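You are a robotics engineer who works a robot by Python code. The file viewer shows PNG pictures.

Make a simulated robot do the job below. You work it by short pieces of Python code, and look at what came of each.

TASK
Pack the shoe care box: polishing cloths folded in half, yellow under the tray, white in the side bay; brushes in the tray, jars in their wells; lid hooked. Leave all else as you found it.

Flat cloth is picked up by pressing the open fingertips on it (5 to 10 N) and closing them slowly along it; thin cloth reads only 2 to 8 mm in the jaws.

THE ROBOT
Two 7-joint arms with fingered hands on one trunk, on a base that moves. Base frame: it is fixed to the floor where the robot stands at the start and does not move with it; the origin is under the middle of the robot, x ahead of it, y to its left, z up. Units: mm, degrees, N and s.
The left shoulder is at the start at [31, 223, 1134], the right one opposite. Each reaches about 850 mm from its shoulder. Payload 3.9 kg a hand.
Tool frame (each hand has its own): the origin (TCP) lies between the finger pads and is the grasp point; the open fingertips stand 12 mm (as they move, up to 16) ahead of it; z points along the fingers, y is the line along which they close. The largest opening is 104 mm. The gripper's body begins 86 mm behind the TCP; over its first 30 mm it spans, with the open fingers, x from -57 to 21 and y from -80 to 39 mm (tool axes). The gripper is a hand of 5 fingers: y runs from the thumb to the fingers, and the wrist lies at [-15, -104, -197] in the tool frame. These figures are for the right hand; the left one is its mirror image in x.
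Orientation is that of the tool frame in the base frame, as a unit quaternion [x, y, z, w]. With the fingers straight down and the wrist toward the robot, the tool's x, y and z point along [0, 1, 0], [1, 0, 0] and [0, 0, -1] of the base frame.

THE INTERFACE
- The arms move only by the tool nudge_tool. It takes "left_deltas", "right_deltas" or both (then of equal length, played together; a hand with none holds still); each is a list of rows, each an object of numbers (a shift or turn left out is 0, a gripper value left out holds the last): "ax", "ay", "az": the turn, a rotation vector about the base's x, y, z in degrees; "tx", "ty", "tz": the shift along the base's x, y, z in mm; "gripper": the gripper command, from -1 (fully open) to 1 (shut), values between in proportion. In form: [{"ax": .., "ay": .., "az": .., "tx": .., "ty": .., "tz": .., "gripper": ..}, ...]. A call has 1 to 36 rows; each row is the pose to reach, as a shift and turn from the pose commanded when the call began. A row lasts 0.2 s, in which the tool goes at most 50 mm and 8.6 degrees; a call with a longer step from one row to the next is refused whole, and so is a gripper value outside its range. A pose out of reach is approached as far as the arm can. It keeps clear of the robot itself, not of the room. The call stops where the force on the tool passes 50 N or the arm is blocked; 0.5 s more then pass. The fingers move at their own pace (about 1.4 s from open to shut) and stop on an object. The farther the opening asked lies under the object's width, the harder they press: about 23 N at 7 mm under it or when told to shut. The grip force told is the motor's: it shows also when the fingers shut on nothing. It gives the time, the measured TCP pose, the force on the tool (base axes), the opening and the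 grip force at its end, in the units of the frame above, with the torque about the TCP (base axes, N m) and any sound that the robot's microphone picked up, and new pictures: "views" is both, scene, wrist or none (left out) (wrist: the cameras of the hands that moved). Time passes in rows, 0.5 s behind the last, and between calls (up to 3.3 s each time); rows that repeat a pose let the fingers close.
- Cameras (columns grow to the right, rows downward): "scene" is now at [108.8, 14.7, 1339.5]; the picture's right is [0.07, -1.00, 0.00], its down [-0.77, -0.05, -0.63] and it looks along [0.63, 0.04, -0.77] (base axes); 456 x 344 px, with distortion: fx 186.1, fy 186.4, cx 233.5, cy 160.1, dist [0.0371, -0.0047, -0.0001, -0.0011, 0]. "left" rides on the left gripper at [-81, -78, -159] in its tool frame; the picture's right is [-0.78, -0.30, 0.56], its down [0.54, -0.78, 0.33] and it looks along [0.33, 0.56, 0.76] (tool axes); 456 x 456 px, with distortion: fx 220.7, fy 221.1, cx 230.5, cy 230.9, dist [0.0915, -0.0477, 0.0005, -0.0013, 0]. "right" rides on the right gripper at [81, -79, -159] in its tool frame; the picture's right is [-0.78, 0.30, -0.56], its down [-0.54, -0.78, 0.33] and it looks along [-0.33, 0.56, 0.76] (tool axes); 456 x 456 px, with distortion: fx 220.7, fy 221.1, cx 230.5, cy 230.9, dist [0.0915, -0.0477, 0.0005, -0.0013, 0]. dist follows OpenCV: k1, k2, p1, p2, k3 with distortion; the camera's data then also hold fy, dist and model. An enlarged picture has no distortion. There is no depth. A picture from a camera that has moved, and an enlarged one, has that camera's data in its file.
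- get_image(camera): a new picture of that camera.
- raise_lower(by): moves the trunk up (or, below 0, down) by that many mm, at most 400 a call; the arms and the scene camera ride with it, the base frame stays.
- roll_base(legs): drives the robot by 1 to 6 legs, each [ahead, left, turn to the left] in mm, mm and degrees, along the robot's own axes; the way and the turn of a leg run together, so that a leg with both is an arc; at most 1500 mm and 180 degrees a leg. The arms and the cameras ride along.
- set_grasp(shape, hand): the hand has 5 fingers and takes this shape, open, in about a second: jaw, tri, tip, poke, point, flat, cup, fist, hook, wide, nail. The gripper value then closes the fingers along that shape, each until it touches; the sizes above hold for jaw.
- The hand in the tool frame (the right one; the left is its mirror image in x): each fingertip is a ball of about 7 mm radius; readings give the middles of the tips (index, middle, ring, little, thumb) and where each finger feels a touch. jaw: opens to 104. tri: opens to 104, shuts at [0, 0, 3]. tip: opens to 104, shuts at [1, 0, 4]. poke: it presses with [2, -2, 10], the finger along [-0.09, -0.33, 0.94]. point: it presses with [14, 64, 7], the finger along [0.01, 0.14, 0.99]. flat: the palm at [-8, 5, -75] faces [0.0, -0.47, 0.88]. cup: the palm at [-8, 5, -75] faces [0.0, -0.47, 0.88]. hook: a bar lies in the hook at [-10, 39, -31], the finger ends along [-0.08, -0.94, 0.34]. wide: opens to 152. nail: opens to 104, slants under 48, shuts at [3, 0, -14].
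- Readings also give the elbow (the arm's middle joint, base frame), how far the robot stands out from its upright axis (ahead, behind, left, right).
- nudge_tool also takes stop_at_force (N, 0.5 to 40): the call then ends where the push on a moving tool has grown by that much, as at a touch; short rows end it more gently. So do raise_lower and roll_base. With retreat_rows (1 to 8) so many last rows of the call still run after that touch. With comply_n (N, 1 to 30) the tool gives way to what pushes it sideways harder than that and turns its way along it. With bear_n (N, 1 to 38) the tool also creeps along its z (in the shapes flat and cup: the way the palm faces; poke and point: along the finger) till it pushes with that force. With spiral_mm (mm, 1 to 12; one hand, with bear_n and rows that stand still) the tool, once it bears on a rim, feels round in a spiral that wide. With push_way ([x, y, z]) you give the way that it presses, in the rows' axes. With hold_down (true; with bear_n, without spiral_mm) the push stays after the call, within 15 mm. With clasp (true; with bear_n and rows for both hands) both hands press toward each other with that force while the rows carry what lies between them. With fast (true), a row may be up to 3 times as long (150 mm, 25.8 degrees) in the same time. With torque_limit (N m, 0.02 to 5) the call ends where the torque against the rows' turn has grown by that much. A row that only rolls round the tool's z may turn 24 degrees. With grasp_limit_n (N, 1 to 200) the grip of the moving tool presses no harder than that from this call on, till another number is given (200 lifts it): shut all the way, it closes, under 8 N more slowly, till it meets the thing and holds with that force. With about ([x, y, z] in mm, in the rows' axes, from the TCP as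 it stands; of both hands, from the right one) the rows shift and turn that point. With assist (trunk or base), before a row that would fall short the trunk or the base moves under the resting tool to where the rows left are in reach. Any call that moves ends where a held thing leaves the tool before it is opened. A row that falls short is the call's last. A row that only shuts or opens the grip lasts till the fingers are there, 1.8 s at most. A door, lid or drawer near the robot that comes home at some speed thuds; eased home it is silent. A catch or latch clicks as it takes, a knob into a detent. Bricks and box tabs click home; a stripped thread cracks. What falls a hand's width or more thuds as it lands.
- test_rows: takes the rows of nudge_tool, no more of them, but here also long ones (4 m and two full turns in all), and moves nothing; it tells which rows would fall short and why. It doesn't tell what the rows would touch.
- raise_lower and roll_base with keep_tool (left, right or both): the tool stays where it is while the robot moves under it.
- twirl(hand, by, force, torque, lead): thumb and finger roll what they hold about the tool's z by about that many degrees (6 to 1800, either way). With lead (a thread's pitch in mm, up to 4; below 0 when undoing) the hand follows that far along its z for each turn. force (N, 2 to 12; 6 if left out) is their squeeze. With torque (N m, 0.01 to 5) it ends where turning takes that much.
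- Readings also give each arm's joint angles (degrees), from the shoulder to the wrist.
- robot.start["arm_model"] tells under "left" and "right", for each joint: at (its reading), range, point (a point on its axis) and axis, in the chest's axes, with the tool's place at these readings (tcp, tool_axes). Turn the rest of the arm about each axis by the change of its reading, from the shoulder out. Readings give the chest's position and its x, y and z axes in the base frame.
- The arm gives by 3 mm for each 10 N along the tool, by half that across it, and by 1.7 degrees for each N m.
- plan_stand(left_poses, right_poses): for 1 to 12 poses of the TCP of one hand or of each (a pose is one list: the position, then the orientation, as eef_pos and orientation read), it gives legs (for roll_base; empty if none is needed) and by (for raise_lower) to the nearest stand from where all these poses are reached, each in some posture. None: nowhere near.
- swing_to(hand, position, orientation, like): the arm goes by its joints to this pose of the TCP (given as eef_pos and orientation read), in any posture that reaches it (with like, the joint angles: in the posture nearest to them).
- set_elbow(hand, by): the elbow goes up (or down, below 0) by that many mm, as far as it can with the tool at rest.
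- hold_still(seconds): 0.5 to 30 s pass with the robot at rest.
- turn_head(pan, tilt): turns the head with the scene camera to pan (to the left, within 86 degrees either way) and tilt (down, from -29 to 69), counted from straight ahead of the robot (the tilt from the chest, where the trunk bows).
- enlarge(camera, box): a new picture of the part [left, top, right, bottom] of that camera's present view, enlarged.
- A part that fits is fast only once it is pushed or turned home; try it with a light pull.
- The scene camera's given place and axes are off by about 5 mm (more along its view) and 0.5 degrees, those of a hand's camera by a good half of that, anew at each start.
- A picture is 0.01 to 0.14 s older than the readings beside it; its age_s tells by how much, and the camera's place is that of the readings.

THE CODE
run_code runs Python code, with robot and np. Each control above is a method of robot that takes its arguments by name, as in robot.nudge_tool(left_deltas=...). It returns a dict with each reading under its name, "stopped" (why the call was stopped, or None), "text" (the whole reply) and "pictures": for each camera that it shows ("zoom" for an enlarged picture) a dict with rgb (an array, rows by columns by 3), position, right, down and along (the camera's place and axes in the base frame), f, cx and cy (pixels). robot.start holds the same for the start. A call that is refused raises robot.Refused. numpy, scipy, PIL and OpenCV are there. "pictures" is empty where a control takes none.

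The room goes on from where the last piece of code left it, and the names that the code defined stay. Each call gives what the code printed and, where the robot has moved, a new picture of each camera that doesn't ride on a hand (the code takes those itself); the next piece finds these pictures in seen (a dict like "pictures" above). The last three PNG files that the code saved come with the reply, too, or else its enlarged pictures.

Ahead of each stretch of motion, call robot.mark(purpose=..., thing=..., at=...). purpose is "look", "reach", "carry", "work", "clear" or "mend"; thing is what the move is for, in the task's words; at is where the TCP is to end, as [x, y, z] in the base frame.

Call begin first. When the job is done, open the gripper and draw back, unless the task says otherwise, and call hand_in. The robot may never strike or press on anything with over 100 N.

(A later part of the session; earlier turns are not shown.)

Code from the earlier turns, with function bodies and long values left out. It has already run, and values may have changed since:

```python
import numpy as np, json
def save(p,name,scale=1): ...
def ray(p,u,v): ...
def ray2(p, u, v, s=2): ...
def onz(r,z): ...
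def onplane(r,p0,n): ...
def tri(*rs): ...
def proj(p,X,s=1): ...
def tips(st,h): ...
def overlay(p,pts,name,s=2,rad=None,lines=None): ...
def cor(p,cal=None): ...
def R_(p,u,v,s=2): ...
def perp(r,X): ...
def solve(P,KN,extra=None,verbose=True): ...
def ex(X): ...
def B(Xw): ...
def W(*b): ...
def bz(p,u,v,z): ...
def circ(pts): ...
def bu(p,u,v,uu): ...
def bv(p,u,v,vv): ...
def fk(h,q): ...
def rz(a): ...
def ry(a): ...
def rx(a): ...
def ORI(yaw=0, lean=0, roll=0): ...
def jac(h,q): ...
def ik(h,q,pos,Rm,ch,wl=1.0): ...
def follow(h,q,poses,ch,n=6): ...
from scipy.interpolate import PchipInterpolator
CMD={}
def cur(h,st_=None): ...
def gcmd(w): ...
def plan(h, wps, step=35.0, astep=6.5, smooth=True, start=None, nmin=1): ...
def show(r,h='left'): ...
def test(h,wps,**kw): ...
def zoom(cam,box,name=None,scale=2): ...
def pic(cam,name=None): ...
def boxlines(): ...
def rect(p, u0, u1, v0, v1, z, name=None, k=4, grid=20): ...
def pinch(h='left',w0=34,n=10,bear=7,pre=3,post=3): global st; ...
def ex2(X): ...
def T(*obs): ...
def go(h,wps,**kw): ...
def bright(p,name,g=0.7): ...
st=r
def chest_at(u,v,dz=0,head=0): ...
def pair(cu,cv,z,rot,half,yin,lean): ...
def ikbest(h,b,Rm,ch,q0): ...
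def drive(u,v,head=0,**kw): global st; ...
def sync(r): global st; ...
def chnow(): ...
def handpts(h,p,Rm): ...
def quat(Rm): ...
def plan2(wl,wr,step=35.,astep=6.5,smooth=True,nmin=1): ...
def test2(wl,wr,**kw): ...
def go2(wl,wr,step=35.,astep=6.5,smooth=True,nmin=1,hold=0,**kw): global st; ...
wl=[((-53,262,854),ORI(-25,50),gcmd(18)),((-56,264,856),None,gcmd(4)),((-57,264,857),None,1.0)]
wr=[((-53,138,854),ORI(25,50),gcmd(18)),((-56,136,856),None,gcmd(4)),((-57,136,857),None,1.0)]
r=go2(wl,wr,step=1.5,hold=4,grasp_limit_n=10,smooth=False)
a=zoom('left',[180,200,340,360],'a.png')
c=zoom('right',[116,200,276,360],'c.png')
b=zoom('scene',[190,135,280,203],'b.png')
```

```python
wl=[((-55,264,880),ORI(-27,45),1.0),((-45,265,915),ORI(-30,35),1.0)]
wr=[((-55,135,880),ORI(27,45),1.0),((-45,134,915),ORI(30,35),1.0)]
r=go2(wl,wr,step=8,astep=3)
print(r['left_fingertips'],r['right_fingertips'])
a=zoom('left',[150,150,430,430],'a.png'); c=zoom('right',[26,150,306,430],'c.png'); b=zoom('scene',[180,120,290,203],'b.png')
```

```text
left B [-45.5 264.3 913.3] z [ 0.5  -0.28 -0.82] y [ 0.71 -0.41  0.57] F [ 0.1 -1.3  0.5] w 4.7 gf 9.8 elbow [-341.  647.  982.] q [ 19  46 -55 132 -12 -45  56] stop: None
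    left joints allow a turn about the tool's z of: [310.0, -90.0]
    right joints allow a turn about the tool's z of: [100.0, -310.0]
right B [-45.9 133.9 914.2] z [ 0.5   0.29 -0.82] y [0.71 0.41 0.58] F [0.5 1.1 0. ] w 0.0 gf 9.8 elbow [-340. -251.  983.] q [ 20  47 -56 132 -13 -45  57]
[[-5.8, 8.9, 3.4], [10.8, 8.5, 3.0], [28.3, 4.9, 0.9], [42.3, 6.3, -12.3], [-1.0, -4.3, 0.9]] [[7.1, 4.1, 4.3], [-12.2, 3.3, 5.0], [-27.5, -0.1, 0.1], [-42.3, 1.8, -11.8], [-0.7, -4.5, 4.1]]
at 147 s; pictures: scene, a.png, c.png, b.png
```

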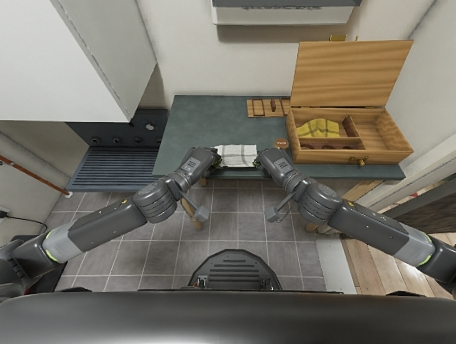

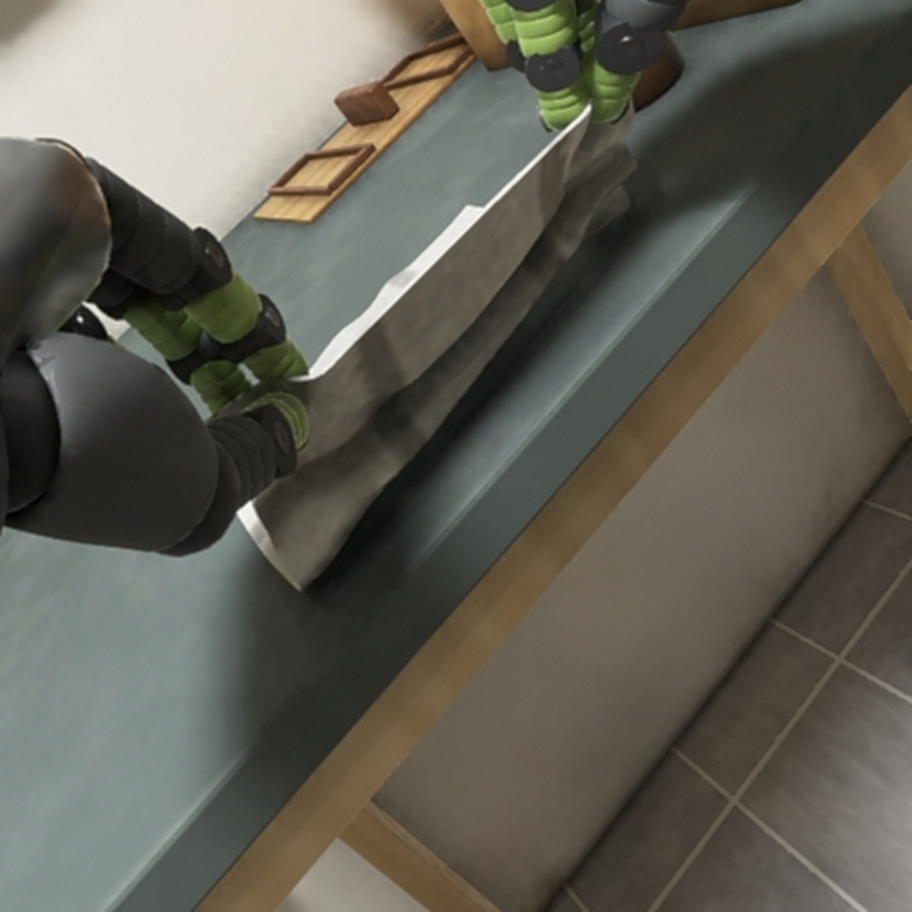

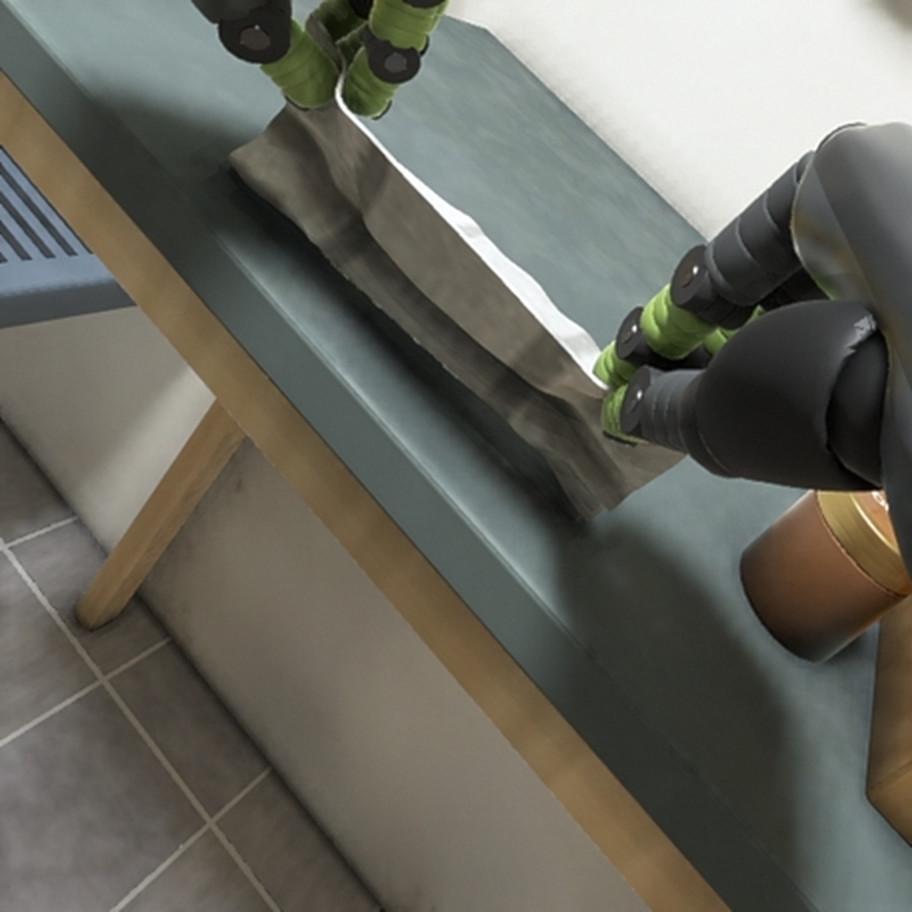

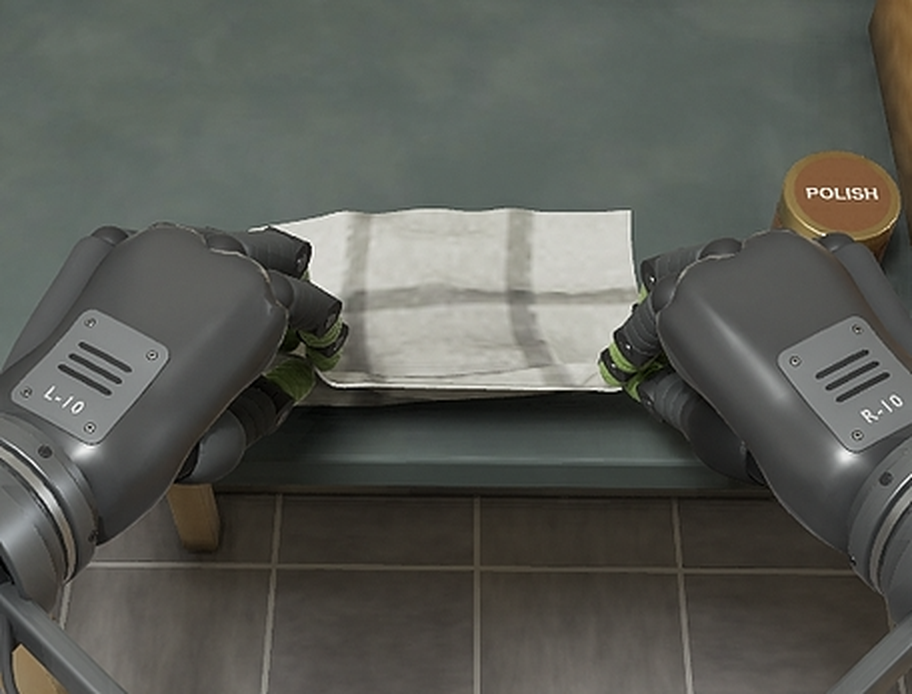

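```python
HALF=63.5
def pr(c,z,rot,yl,yr,lean,g=None):
    d=rz(rot)@np.array([0,HALF,0]); c=np.array([c[0],c[1],z],float)
    return (tuple(c+d),ORI(rot+yl,lean),g),(tuple(c-d),ORI(rot+yr,lean),g)
ROT=78; fw=np.array([np.cos(np.radians(ROT)),np.sin(np.radians(ROT))]); cS=np.array([17.,205.])
F_=cS+44*fw; K_=cS-44*fw
lift=[pr((-22,202),975,10,-32,32,20),pr((5,225),1030,42,-36,30,10),pr(F_+fw*14,1034,ROT,-40,28,5)]
lay=[pr(F_+fw*5,1016,ROT,-40,28,5),pr(cS,972,ROT,-40,28,5),pr(K_+fw*3,928,ROT,-40,28,3)]
fold=[pr(K_+fw*35,912,ROT,-40,28,0),pr(K_+fw*60,888,ROT,-40,28,-3),pr(K_+fw*73,868,ROT,-40,28,-5)]
seq=lift+lay+fold
ok=test2([s_[0] for s_ in seq],[s_[1] for s_ in seq],step=30,astep=8)
ch=chnow()
follow('left',st['left_joint angles'],[(str(i),)+s_[0][:2] for i,s_ in enumerate(seq)],ch,n=3)
follow('right',st['right_joint angles'],[(str(i),)+s_[1][:2] for i,s_ in enumerate(seq)],ch,n=3);
```

```text
19 rows: ['every row is in reach']
0          err   0.0 q [ 39  36 -54 137  14 -81  50] elbow [-252.  599.  999.] wrist [-186.  332. 1126.]
1          err   0.1 q [  71   27  -70  132   32 -115   86] elbow [-144.  548. 1109.] wrist [-175.  263. 1207.]
2          err   0.0 q [  98   19  -93  117   64 -115  129] elbow [-115.  506. 1242.] wrist [-133.  204. 1223.]
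3          err   0.0 q [ 103   16 -102  116   68 -107  134] elbow [-115.  490. 1271.] wrist [-134.  195. 1205.]
4          err   0.0 q [ 102    6 -108  110   68 -103  141] elbow [-105.  430. 1261.] wrist [-145.  147. 1161.]
5          err   0.0 q [  97   -2 -111  103   67 -100  144] elbow [-103.  389. 1234.] wrist [-148.  111. 1121.]
6          err   0.0 q [  96    5 -112  106   65  -96  142] elbow [-101.  426. 1228.] wrist [-133.  149. 1111.]
7          err   0.0 q [  94   10 -115  107   63  -92  140] elbow [-103.  455. 1217.] wrist [-120.  180. 1092.]
8          err   0.0 q [  93   12 -116  107   61  -88  139] elbow [-105.  470. 1206.] wrist [-111.  197. 1075.]
0          err   0.0 q [ 52  48 -62 126  39 -52  34] elbow [-241. -261. 1064.] wrist [-118.   10. 1122.]
1          err   0.0 q [ 70  31 -60  94  87 -64 -18] elbow [-154. -185. 1110.] wrist [  28.   39. 1203.]
2          err   0.0 q [ 82   2 -60  43 101 -87 -67] elbow [-102.  -22. 1161.] wrist [ 149.  137. 1219.]
3          err   0.0 q [ 80   4 -60  46 100 -86 -67] elbow [-104.  -33. 1148.] wrist [ 147.  129. 1201.]
4          err   0.0 q [ 73  12 -61  55 100 -85 -68] elbow [-116.  -81. 1114.] wrist [ 137.   81. 1157.]
5          err   0.0 q [ 69  18 -62  60  99 -83 -71] elbow [-130. -112. 1092.] wrist [ 126.   47. 1117.]
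6          err   0.0 q [ 70  12 -64  55  96 -81 -71] elbow [-122.  -79. 1094.] wrist [ 130.   88. 1107.]
7          err   0.0 q [ 70   6 -67  48  93 -79 -72] elbow [-119.  -47. 1094.] wrist [ 133.  122. 1088.]
8          err   0.0 q [ 70   3 -68  43  91 -78 -73] elbow [-119.  -25. 1092.] wrist [ 133.  142. 1071.]
at 147 s; pictures: scene
```

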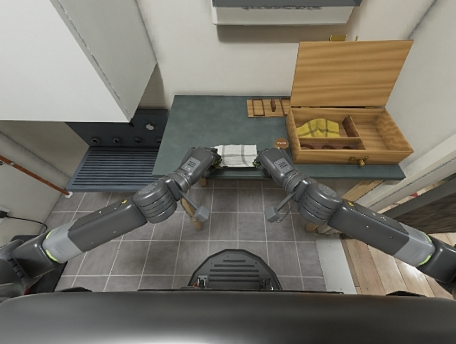

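```python
def pairpath(keys,n):
    keys=np.array(keys,float); t=np.r_[0,np.cumsum(np.maximum(np.linalg.norm(np.diff(keys[:,:3],axis=0),axis=1)/30,np.abs(np.diff(keys[:,3]))/8))]
    f=PchipInterpolator(t,keys); out=[]
    for tt in np.linspace(0,t[-1],n+1)[1:]:
        k=f(tt); out.append(pr(k[:2],k[2],k[3],k[4],k[5],k[6]))
    return [o[0] for o in out],[o[1] for o in out]
S=F_+fw*14
keys=[(-45.7,199,914,0,-30,30,35),(-22,202,975,10,-32,32,20),(5,225,1030,42,-36,30,10),(S[0],S[1],1034,ROT,-40,28,5)]
wl,wr=pairpath(keys,20)
r=go2(wl,wr,step=15,astep=5,smooth=False,hold=2)
a=pic('left','a.png'); c=pic('right','c.png'); b=zoom('scene',[150,70,310,200],'b.png')
```

```text
left B [ -33.7  276.6 1034.5] z [ 0.07  0.05 -1.  ] y [0.78 0.61 0.09] F [ 1.9 -1.4 -0.9] w 4.8 gf 10.6 elbow [-113.  515. 1243.] q [  98   20  -94  119   64 -115  131] stop: None
    left_mean force: [1.42, -0.18, -0.22]
    right_mean force: [-1.6, 0.11, 0.08]
    left joints allow a turn about the tool's z of: [290.0, -50.0]
    right joints allow a turn about the tool's z of: [190.0, -20.0]
right B [  91.8  247.6 1033.8] z [-0.02  0.08 -1.  ] y [-0.27  0.96  0.09] F [-2.   0.7 -0.7] w 0.0 gf 9.2 elbow [ -98.  -42. 1166.] q [ 82   7 -66  51 106 -84 -64]
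at 152 s; pictures: scene, a.png, c.png, b.png
```

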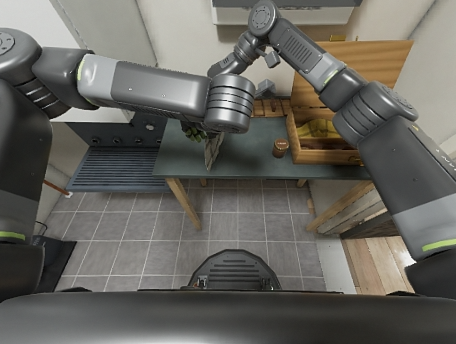

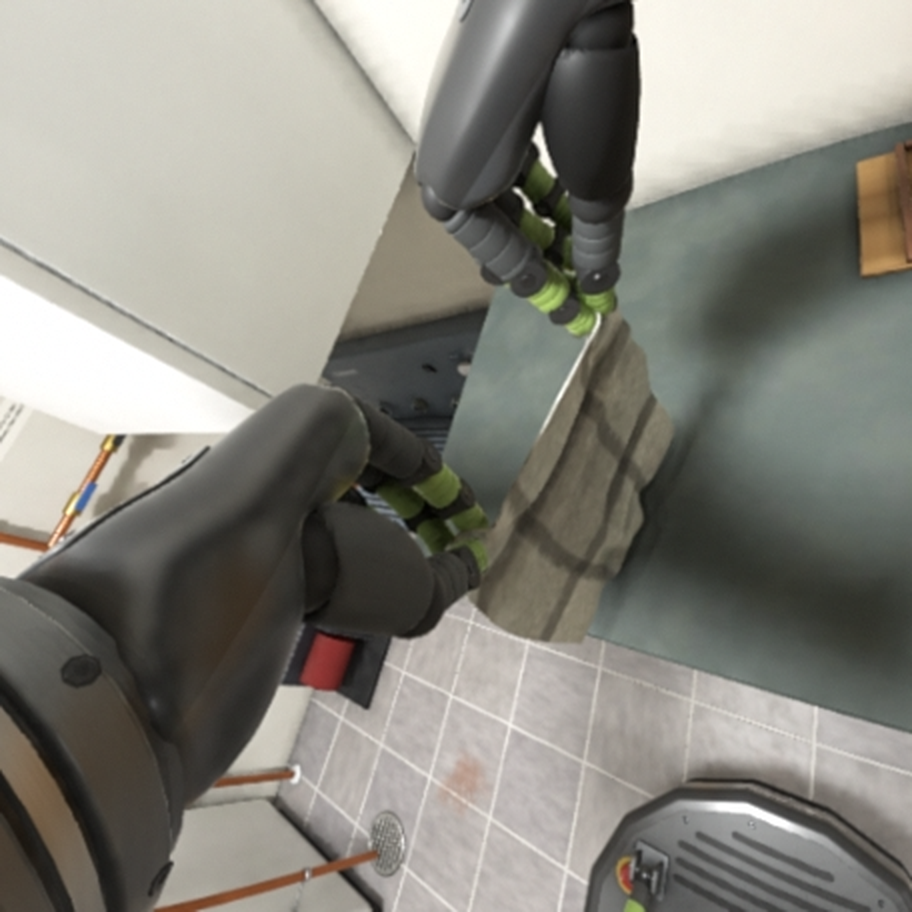

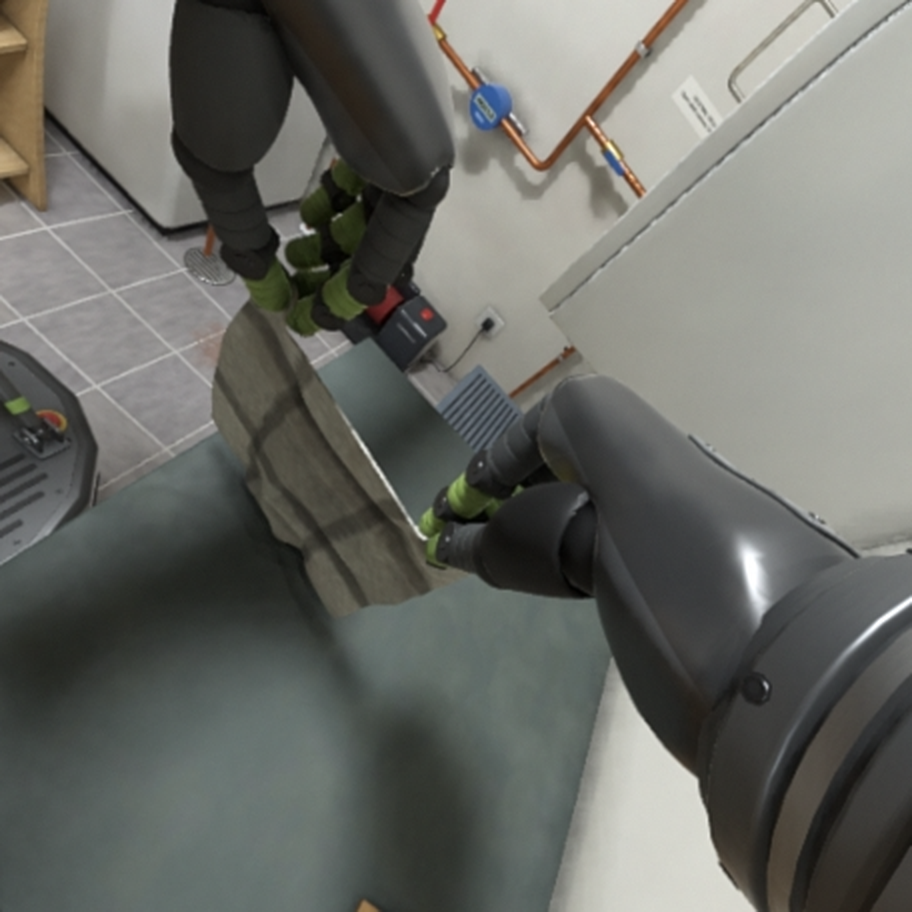

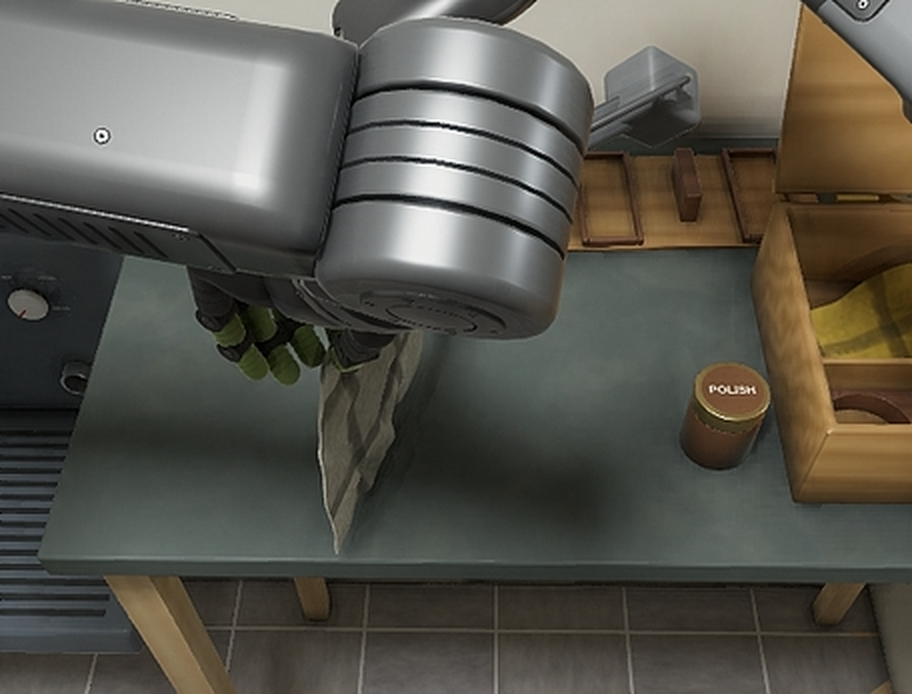

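```python
print('near bottom',T((a,581,643),(c,218,428),(b,337,554)),'far bottom',T((a,672,428),(c,334,617)))
a2=zoom('left',[220,140,400,340],'a.png'); c2=zoom('right',[80,130,270,330],'c.png')
```

```text
near bottom (array([-51.3, 294.7, 858.5]), array([6.7, 3.2, 3.5])) far bottom (array([102.8, 244.8, 883.5]), array([0.9, 0.9]))
at 152 s; pictures: a.png, c.png
```

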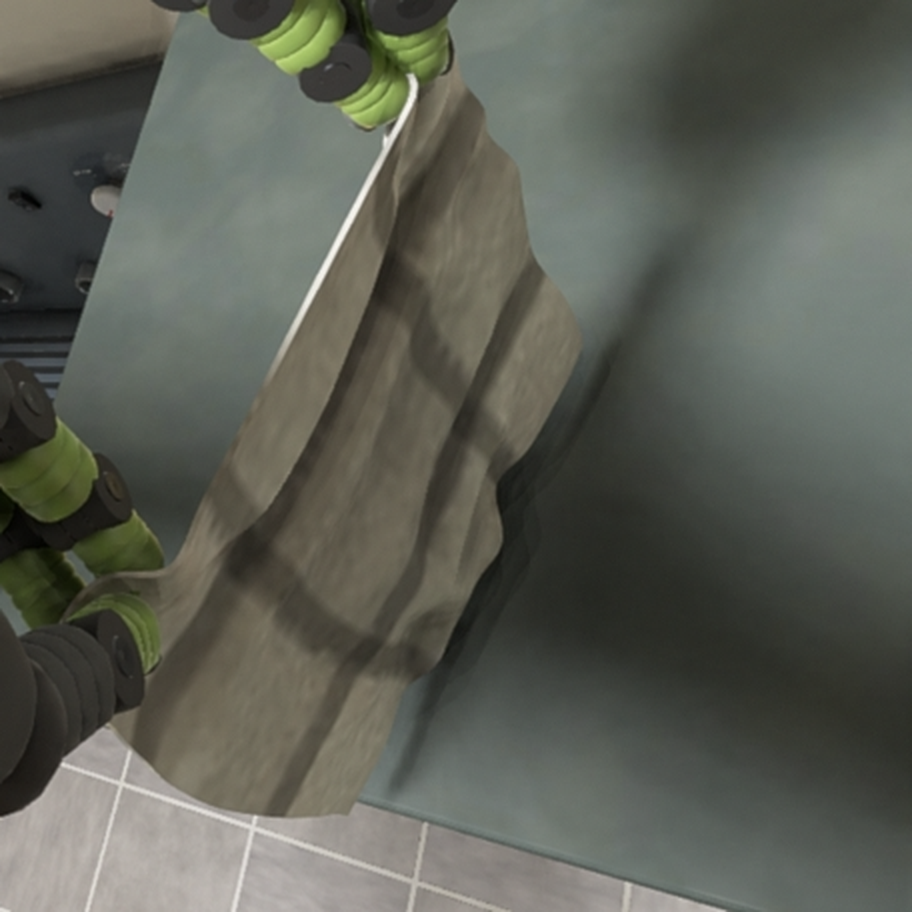

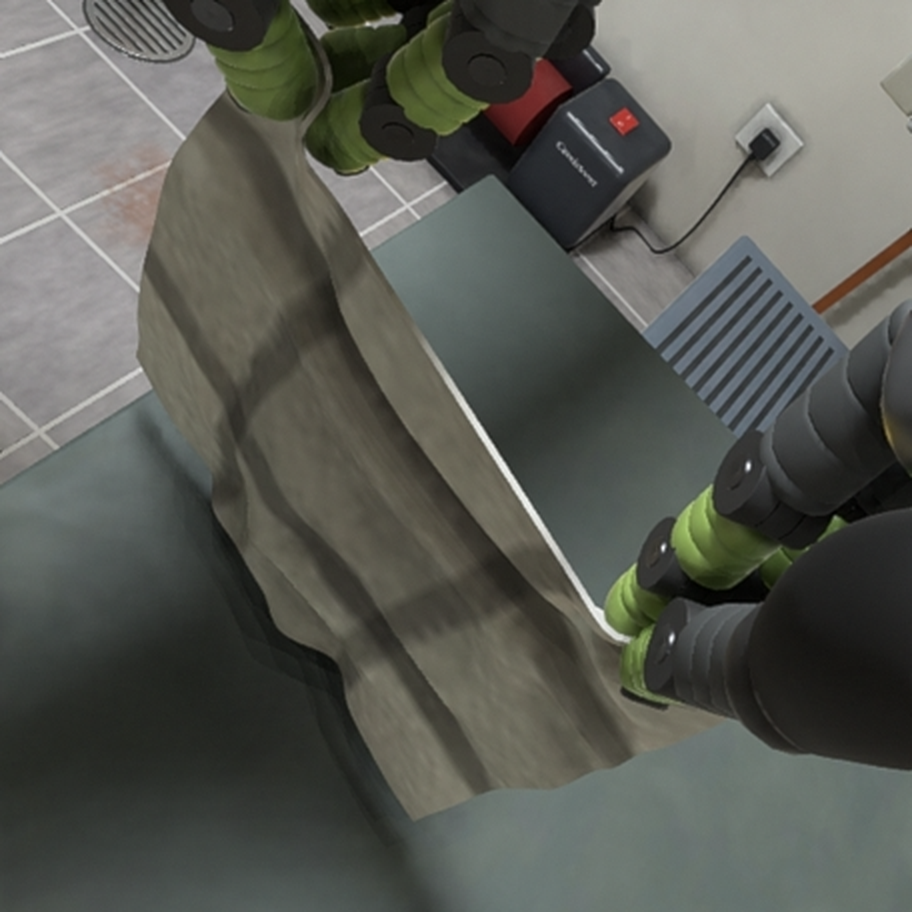

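```python
print('near bottom',T((a2,353,813),(c2,137,355),(b,337,554)),'far bottom',T((a2,583,345),(c2,413,820)))
print('stripe near edge',T((a2,280,815),(c2,146,262)),'stripe far edge',T((a2,535,262),(c2,485,789)),'cross near',T((a2,365,653),(c2,233,413)),'cross far',T((a2,468,415),(c2,375,622)))
```

```text
near bottom (array([-54.5, 294.4, 868.9]), array([3.3, 2. , 1.6])) far bottom (array([106.8, 247.6, 870.8]), array([1.2, 1.2]))
stripe near edge (array([-59. , 287.6, 926. ]), array([1.2, 1.2])) stripe far edge (array([105.9, 248.1, 924.5]), array([0.8, 0.8])) cross near (array([-13.1, 273.9, 925.7]), array([1.2, 1.2])) cross far (array([ 52.8, 254.8, 935.7]), array([1.2, 1.2]))
at 152 s; pictures: none, as the robot has not moved
```

```python
def key(c,z,lean=5): return (c[0],c[1],z,ROT,-40,28,lean)
cl,cr=B(CMD['left'][0]),B(CMD['right'][0]); c0=(cl+cr)/2
HALF=63.0
keys=[key(c0[:2],c0[2]),key(F_-fw*3,1011),key(cS-fw*4,970),key(K_-fw*3,928,3)]
wl,wr=pairpath(keys,16)
r=go2(wl,wr,step=12,astep=5,smooth=False,hold=1)
a=pic('left','a.png'); c=pic('right','c.png'); b=zoom('scene',[190,100,300,190],'b.png')
```

```text
left B [-53.2 174.2 927.9] z [ 0.05  0.03 -1.  ] y [0.79 0.62 0.06] F [ 0.2  0.3 -0.6] w 4.8 gf 9.4 elbow [ -98.  402. 1218.] q [  94   -2 -108  104   64 -104  144] stop: None
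    left joints allow a turn about the tool's z of: [110.0, -40.0]
    right joints allow a turn about the tool's z of: [230.0, -60.0]
right B [ 69.  145.3 928.4] z [-0.01  0.05 -1.  ] y [-0.28  0.96  0.05] F [-1.4  0.3 -0.7] w 0.0 gf 10.1 elbow [-135. -131. 1102.] q [ 70  23 -66  66 103 -80 -70]
at 155 s; pictures: scene, a.png, c.png, b.png
```

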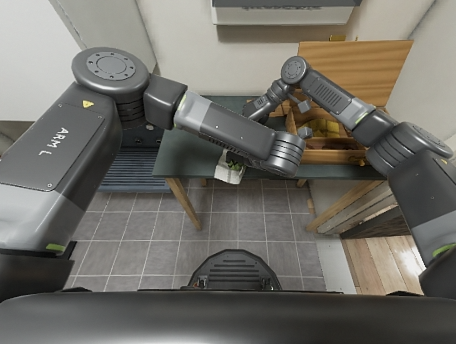

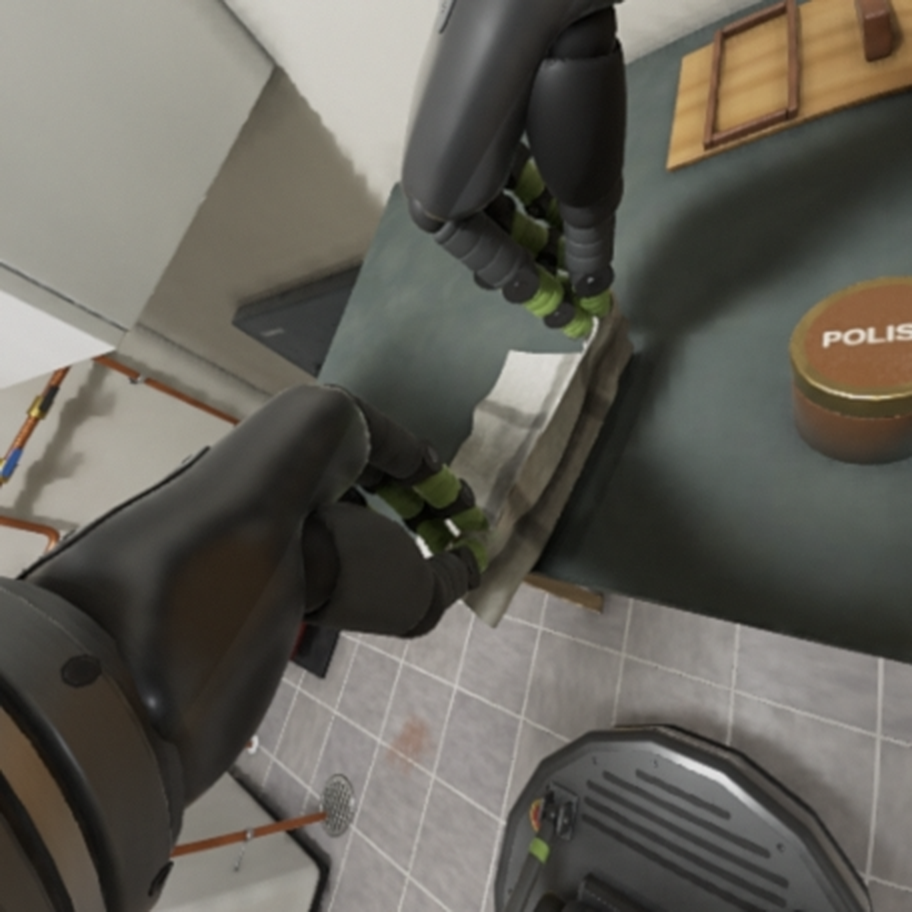

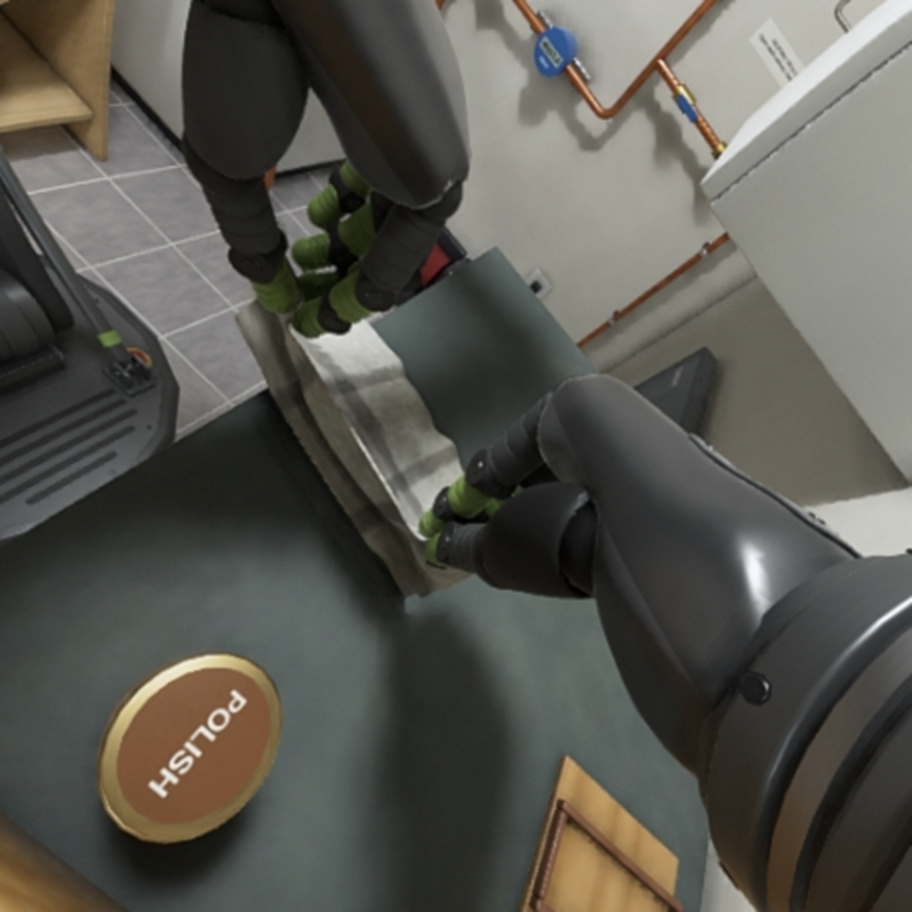

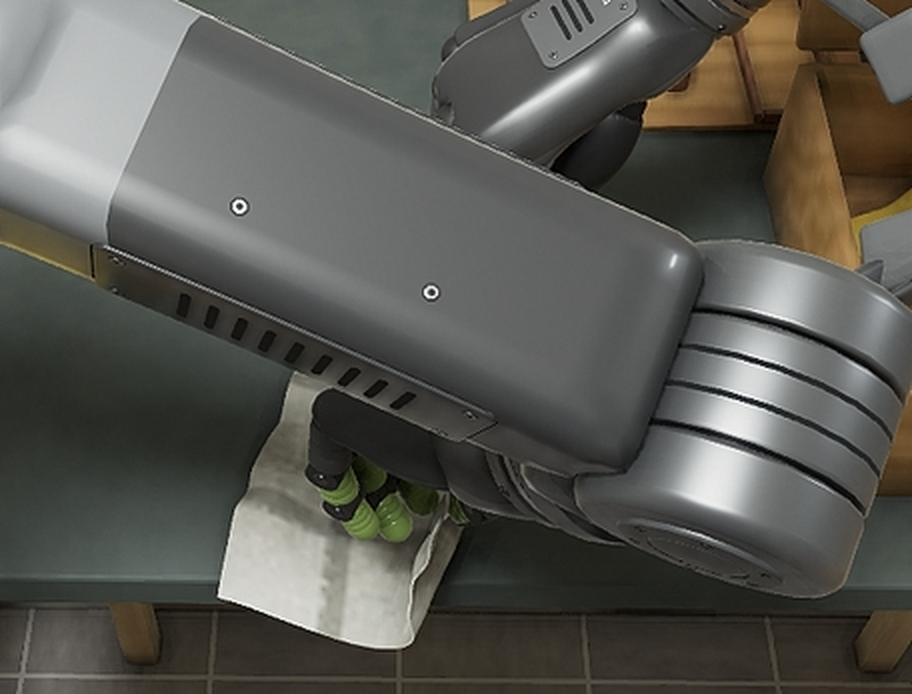

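```python
n_=bz(b,218,597,851); f_=bz(a,508,351,852); print('near',n_,'far',f_,'mid',bz(b,248,485,852),bz(c,404,372,852),bz(c,455,443,852))
mid=(n_+f_)[:2]/2; dirv=(f_-n_)[:2]; ang=np.degrees(np.arctan2(dirv[1],dirv[0]))+90; print(mid,np.linalg.norm(dirv),ang,'F planned',F_,'offset along fw',(mid-F_)@fw)
```

```text
near [-58.09 276.29 851.  ] far [106.56 241.16 852.  ] mid [  0.26 266.38 852.  ] [ -9.47 267.21 852.  ] [ 52.61 257.34 852.  ]
[ 24.23 258.73] 168.35741273837593 77.9555633530039 F planned [ 26.15 248.04] offset along fw 10.057437411877443
at 155 s; pictures: none, as the robot has not moved
```

```python
cl,cr=B(CMD['left'][0]),B(CMD['right'][0]); c0=(cl+cr)/2
keys=[key(c0[:2],c0[2],3),key(K_+fw*22,922,2),key(K_+fw*50,906,0),key(K_+fw*72,885,-4),key(K_+fw*83,869,-8)]
wl,wr=pairpath(keys,14)
r=go2(wl,wr,step=10,astep=5,smooth=False,hold=1,stop_at_force=6)
a=pic('left','a.png'); c=pic('right','c.png'); b=zoom('scene',[190,100,300,190],'b.png')
```

```text
left B [-39.6 255.1 869.1] z [-0.12 -0.09 -0.99] y [ 0.78  0.61 -0.15] F [ 2.1 -1.  -0.4] w 4.8 gf 9.8 elbow [-108.  503. 1195.] q [  90   17 -113  109   60  -88  136] stop: None
    left joints allow a turn about the tool's z of: [90.0, -60.0]
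    right joints allow a turn about the tool's z of: [90.0, -20.0]
right B [ 86.8 230.9 870. ] z [ 0.03 -0.13 -0.99] y [-0.27  0.95 -0.14] F [-2.1 -0.4  0. ] w 0.0 gf 10.3 elbow [-117.  -23. 1102.] q [ 71   4 -73  48  92 -76 -68]
at 160 s; pictures: scene, a.png, c.png, b.png
```

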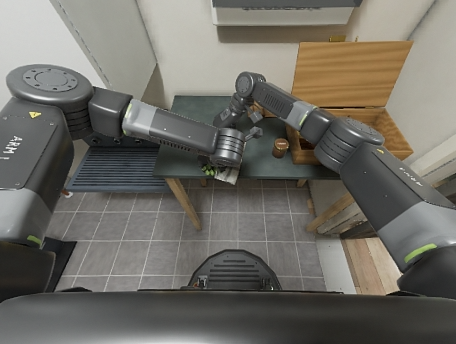

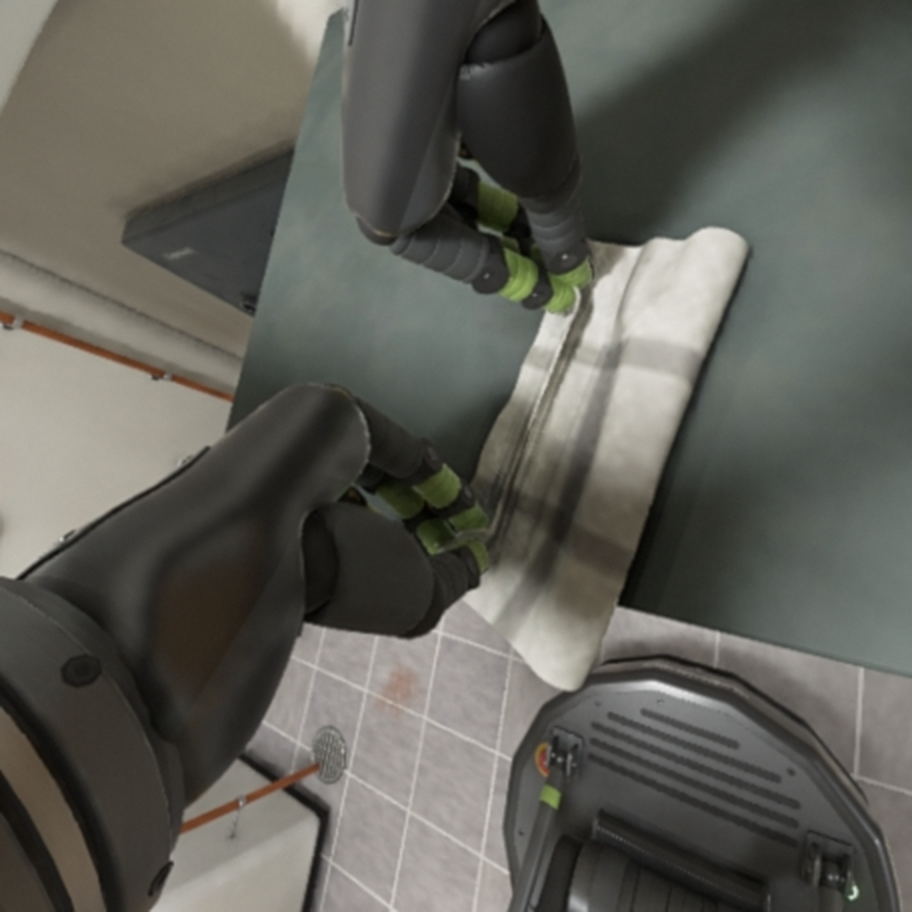

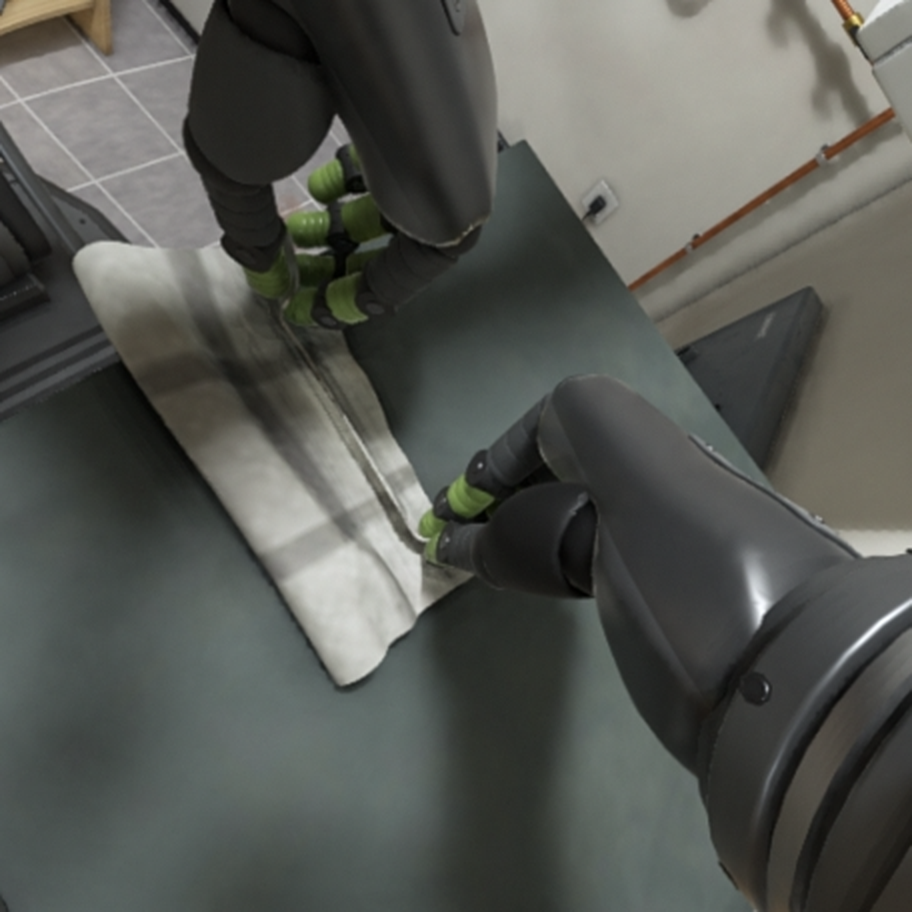

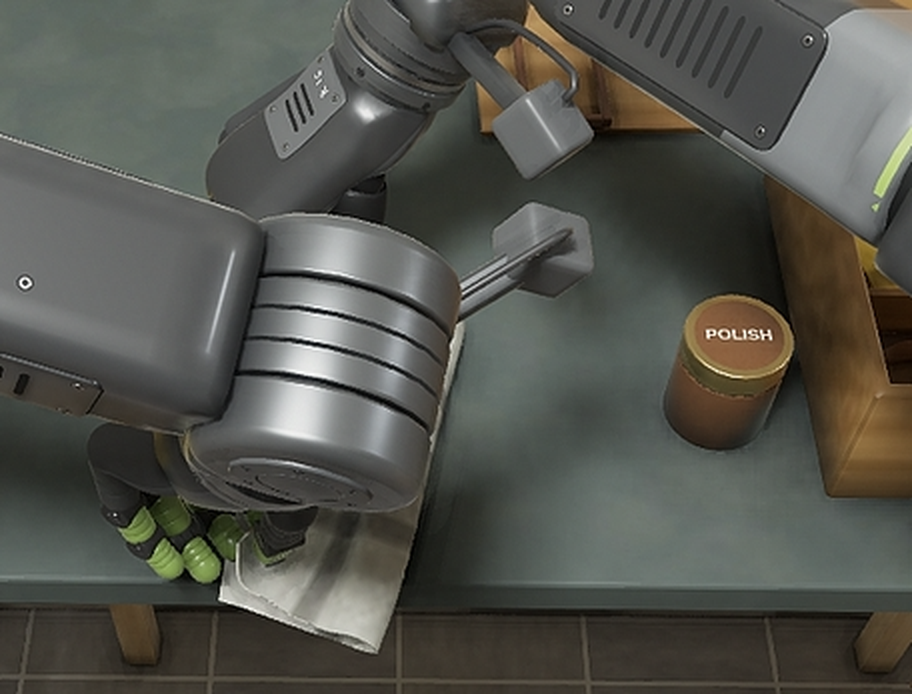

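```python
cl,cr=B(CMD['left'][0]),B(CMD['right'][0]); f3=np.r_[fw,0]
robot.mark(purpose='clear',thing='white polishing cloth',at=list(W(cl+f3*40+[0,0,40])))
wl=[(cl+f3*6+[0,0,1],None,gcmd(20)),(cl+f3*30+[0,0,3],None,gcmd(22)),(cl+f3*42+[0,0,40],None,gcmd(24))]
wr=[(cr+f3*6+[0,0,0],None,gcmd(20)),(cr+f3*30+[0,0,2],None,gcmd(22)),(cr+f3*36+[0,0,40],None,gcmd(24))]
o,ends=plan2(wl,wr,step=6)
for k in o: o[k]=[dict(gripper=gcmd(6))]+o[k]
t=robot.test_rows(**o); print(t['text'].split('\n')[0])
r=robot.nudge_tool(**o); sync(r); CMD['left']=CMD['left'][:2]+(gcmd(24),); CMD['right']=CMD['right'][:2]+(gcmd(24),); show(r); show(r,'right')
a=pic('left','a.png'); c=pic('right','c.png'); b=zoom('scene',[190,100,300,190],'b.png')
```

```text
every row is in reach
left B [-30.1 297.2 909.9] z [-0.12 -0.09 -0.99] y [ 0.78  0.6  -0.15] F [-1.  -0.6  0.2] w 22.9 gf 0.1 elbow [-122.  546. 1224.] q [  96   25 -112  115   63  -89  131] stop: None
    left joints allow a turn about the tool's z of: [80.0, -60.0]
    right joints allow a turn about the tool's z of: [90.0, -10.0]
right B [ 93.5 266.9 910.4] z [ 0.03 -0.13 -0.99] y [-0.27  0.95 -0.13] F [ 0.3 -0.3 -0.5] w 24.9 gf 0.0 elbow [-106.    7. 1142.] q [ 79  -1 -82  42 103 -74 -67] stop: None
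    left joints allow a turn about the tool's z of: [80.0, -60.0]
    right joints allow a turn about the tool's z of: [90.0, -10.0]
at 164 s; pictures: scene, a.png, c.png, b.png
```

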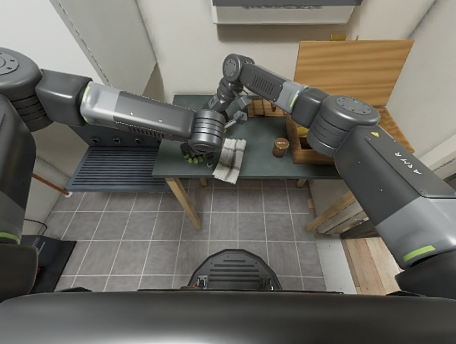

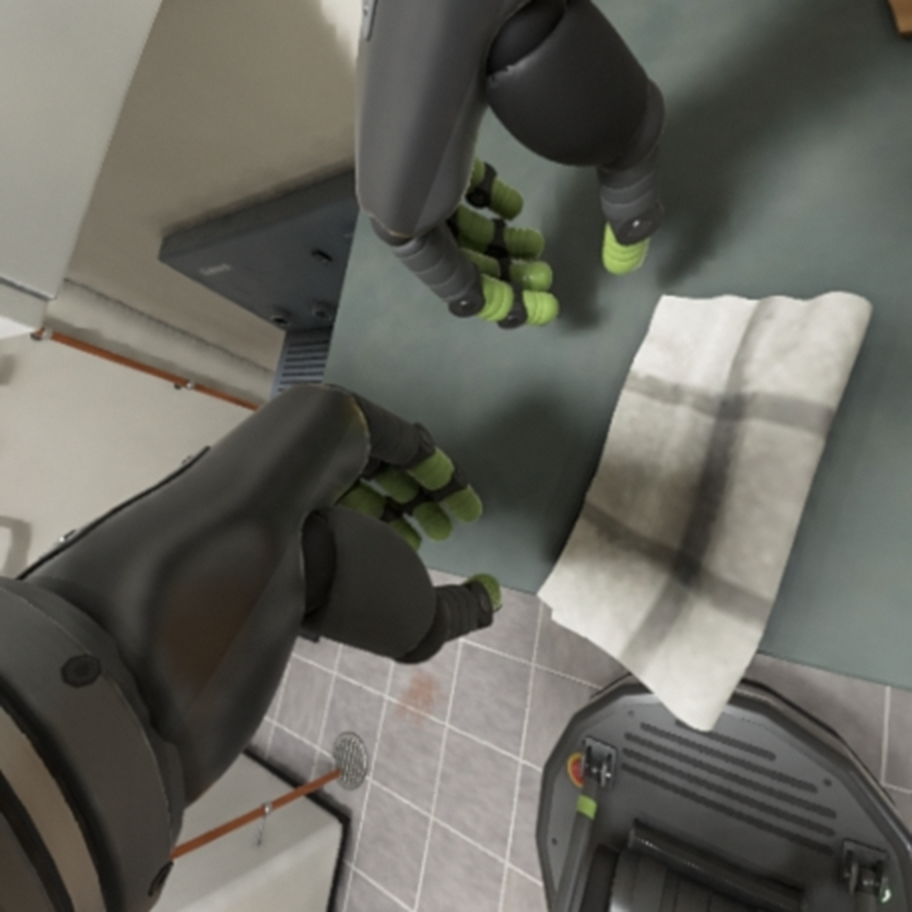

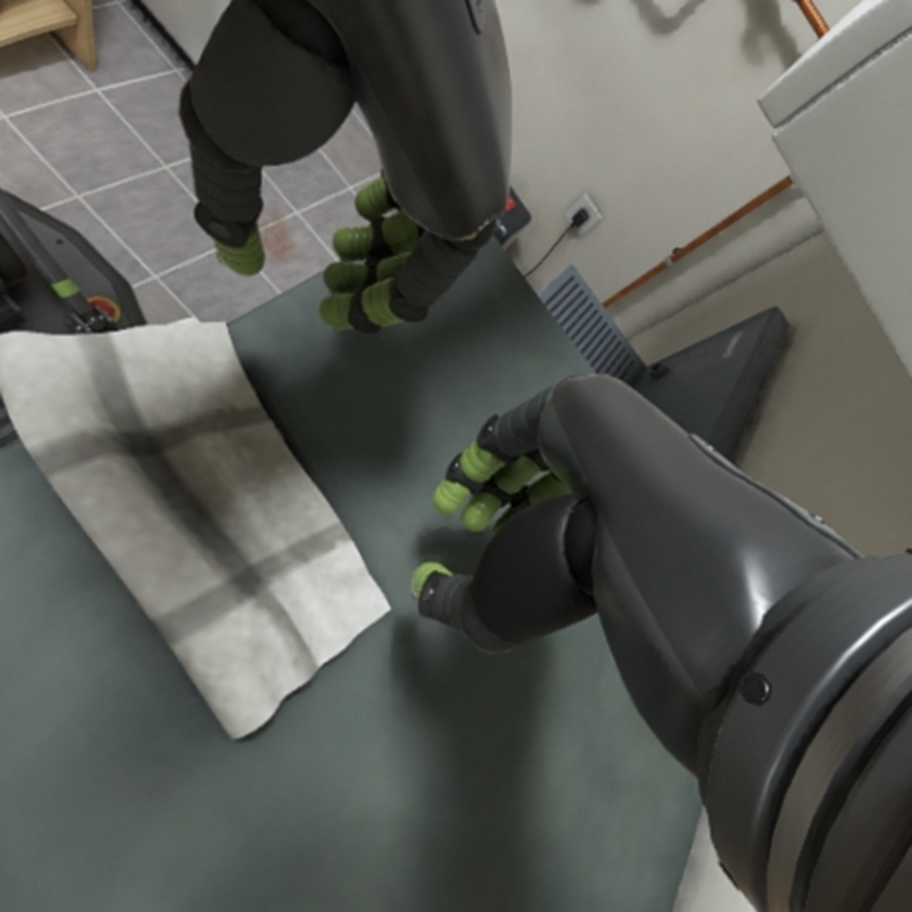

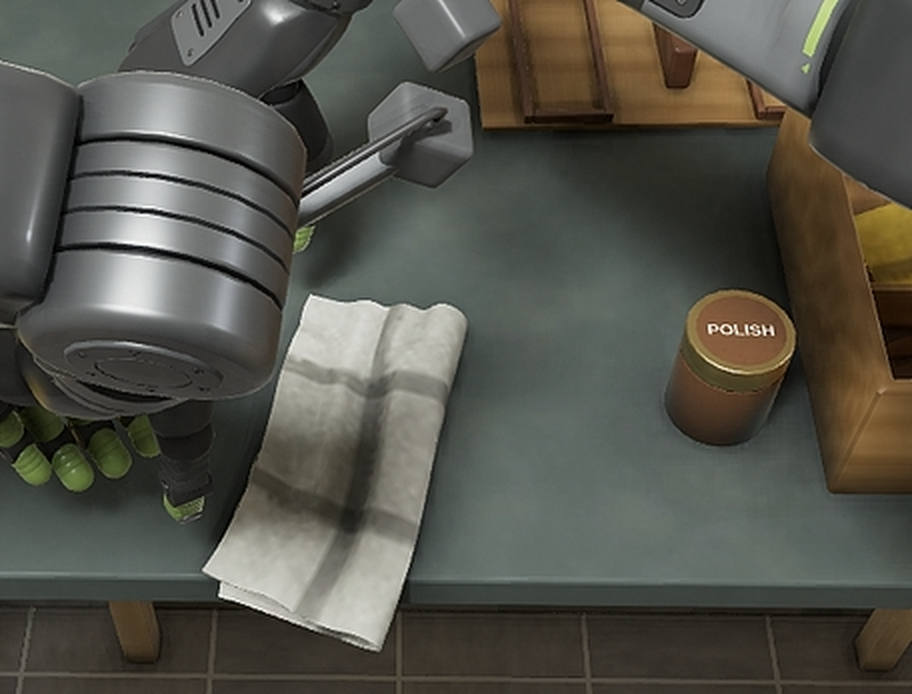

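```python
rect(b,-100,130,130,310,853,'b.png',k=4)
print('fold corner',T((a,706,731),(b,378,651)),'free corner top',T((a,538,594),(b,203,570),(c,229,323)),'far free',T((a,663,296),(b,310,294),(c,391,609)),'far fold',T((a,868,300),(b,467,315),(c,236,740)))
wl=[((-50,350,950),ORI(10,0),gcmd(24)),((-70,410,950),ORI(-25,10),gcmd(24)),((-75,420,945),ORI(-30,10),gcmd(24)),((-75,420,945),)]
for yaw,lean in [(10,48),(18,48),(25,48),(15,35)]:
    wr=[((40,220,950),ORI(70,5)),((-70,205,930),ORI(yaw+15,20),gcmd(38)),((-100,215,848),ORI(yaw,lean)),((-50,228,846),)]
    print(yaw,lean); test2(wl,wr,step=30,astep=8)
```

```text
fold corner (array([-83.5, 206.2, 849. ]), array([0.2, 0.2])) free corner top (array([-47.4, 283.9, 854.1]), array([1.8, 0.1, 1.7])) far free (array([111.1, 241.5, 855.5]), array([1.6, 0.7, 0.9])) far fold (array([ 93. , 164.6, 862.8]), array([0.2, 0.4, 0.4]))
10 48
17 rows: ['every row is in reach']
18 48
16 rows: ['every row is in reach']
25 48
15 rows: ['every row is in reach']
15 35
15 rows: ['every row is in reach']
at 164 s; pictures: scene, b.png
```

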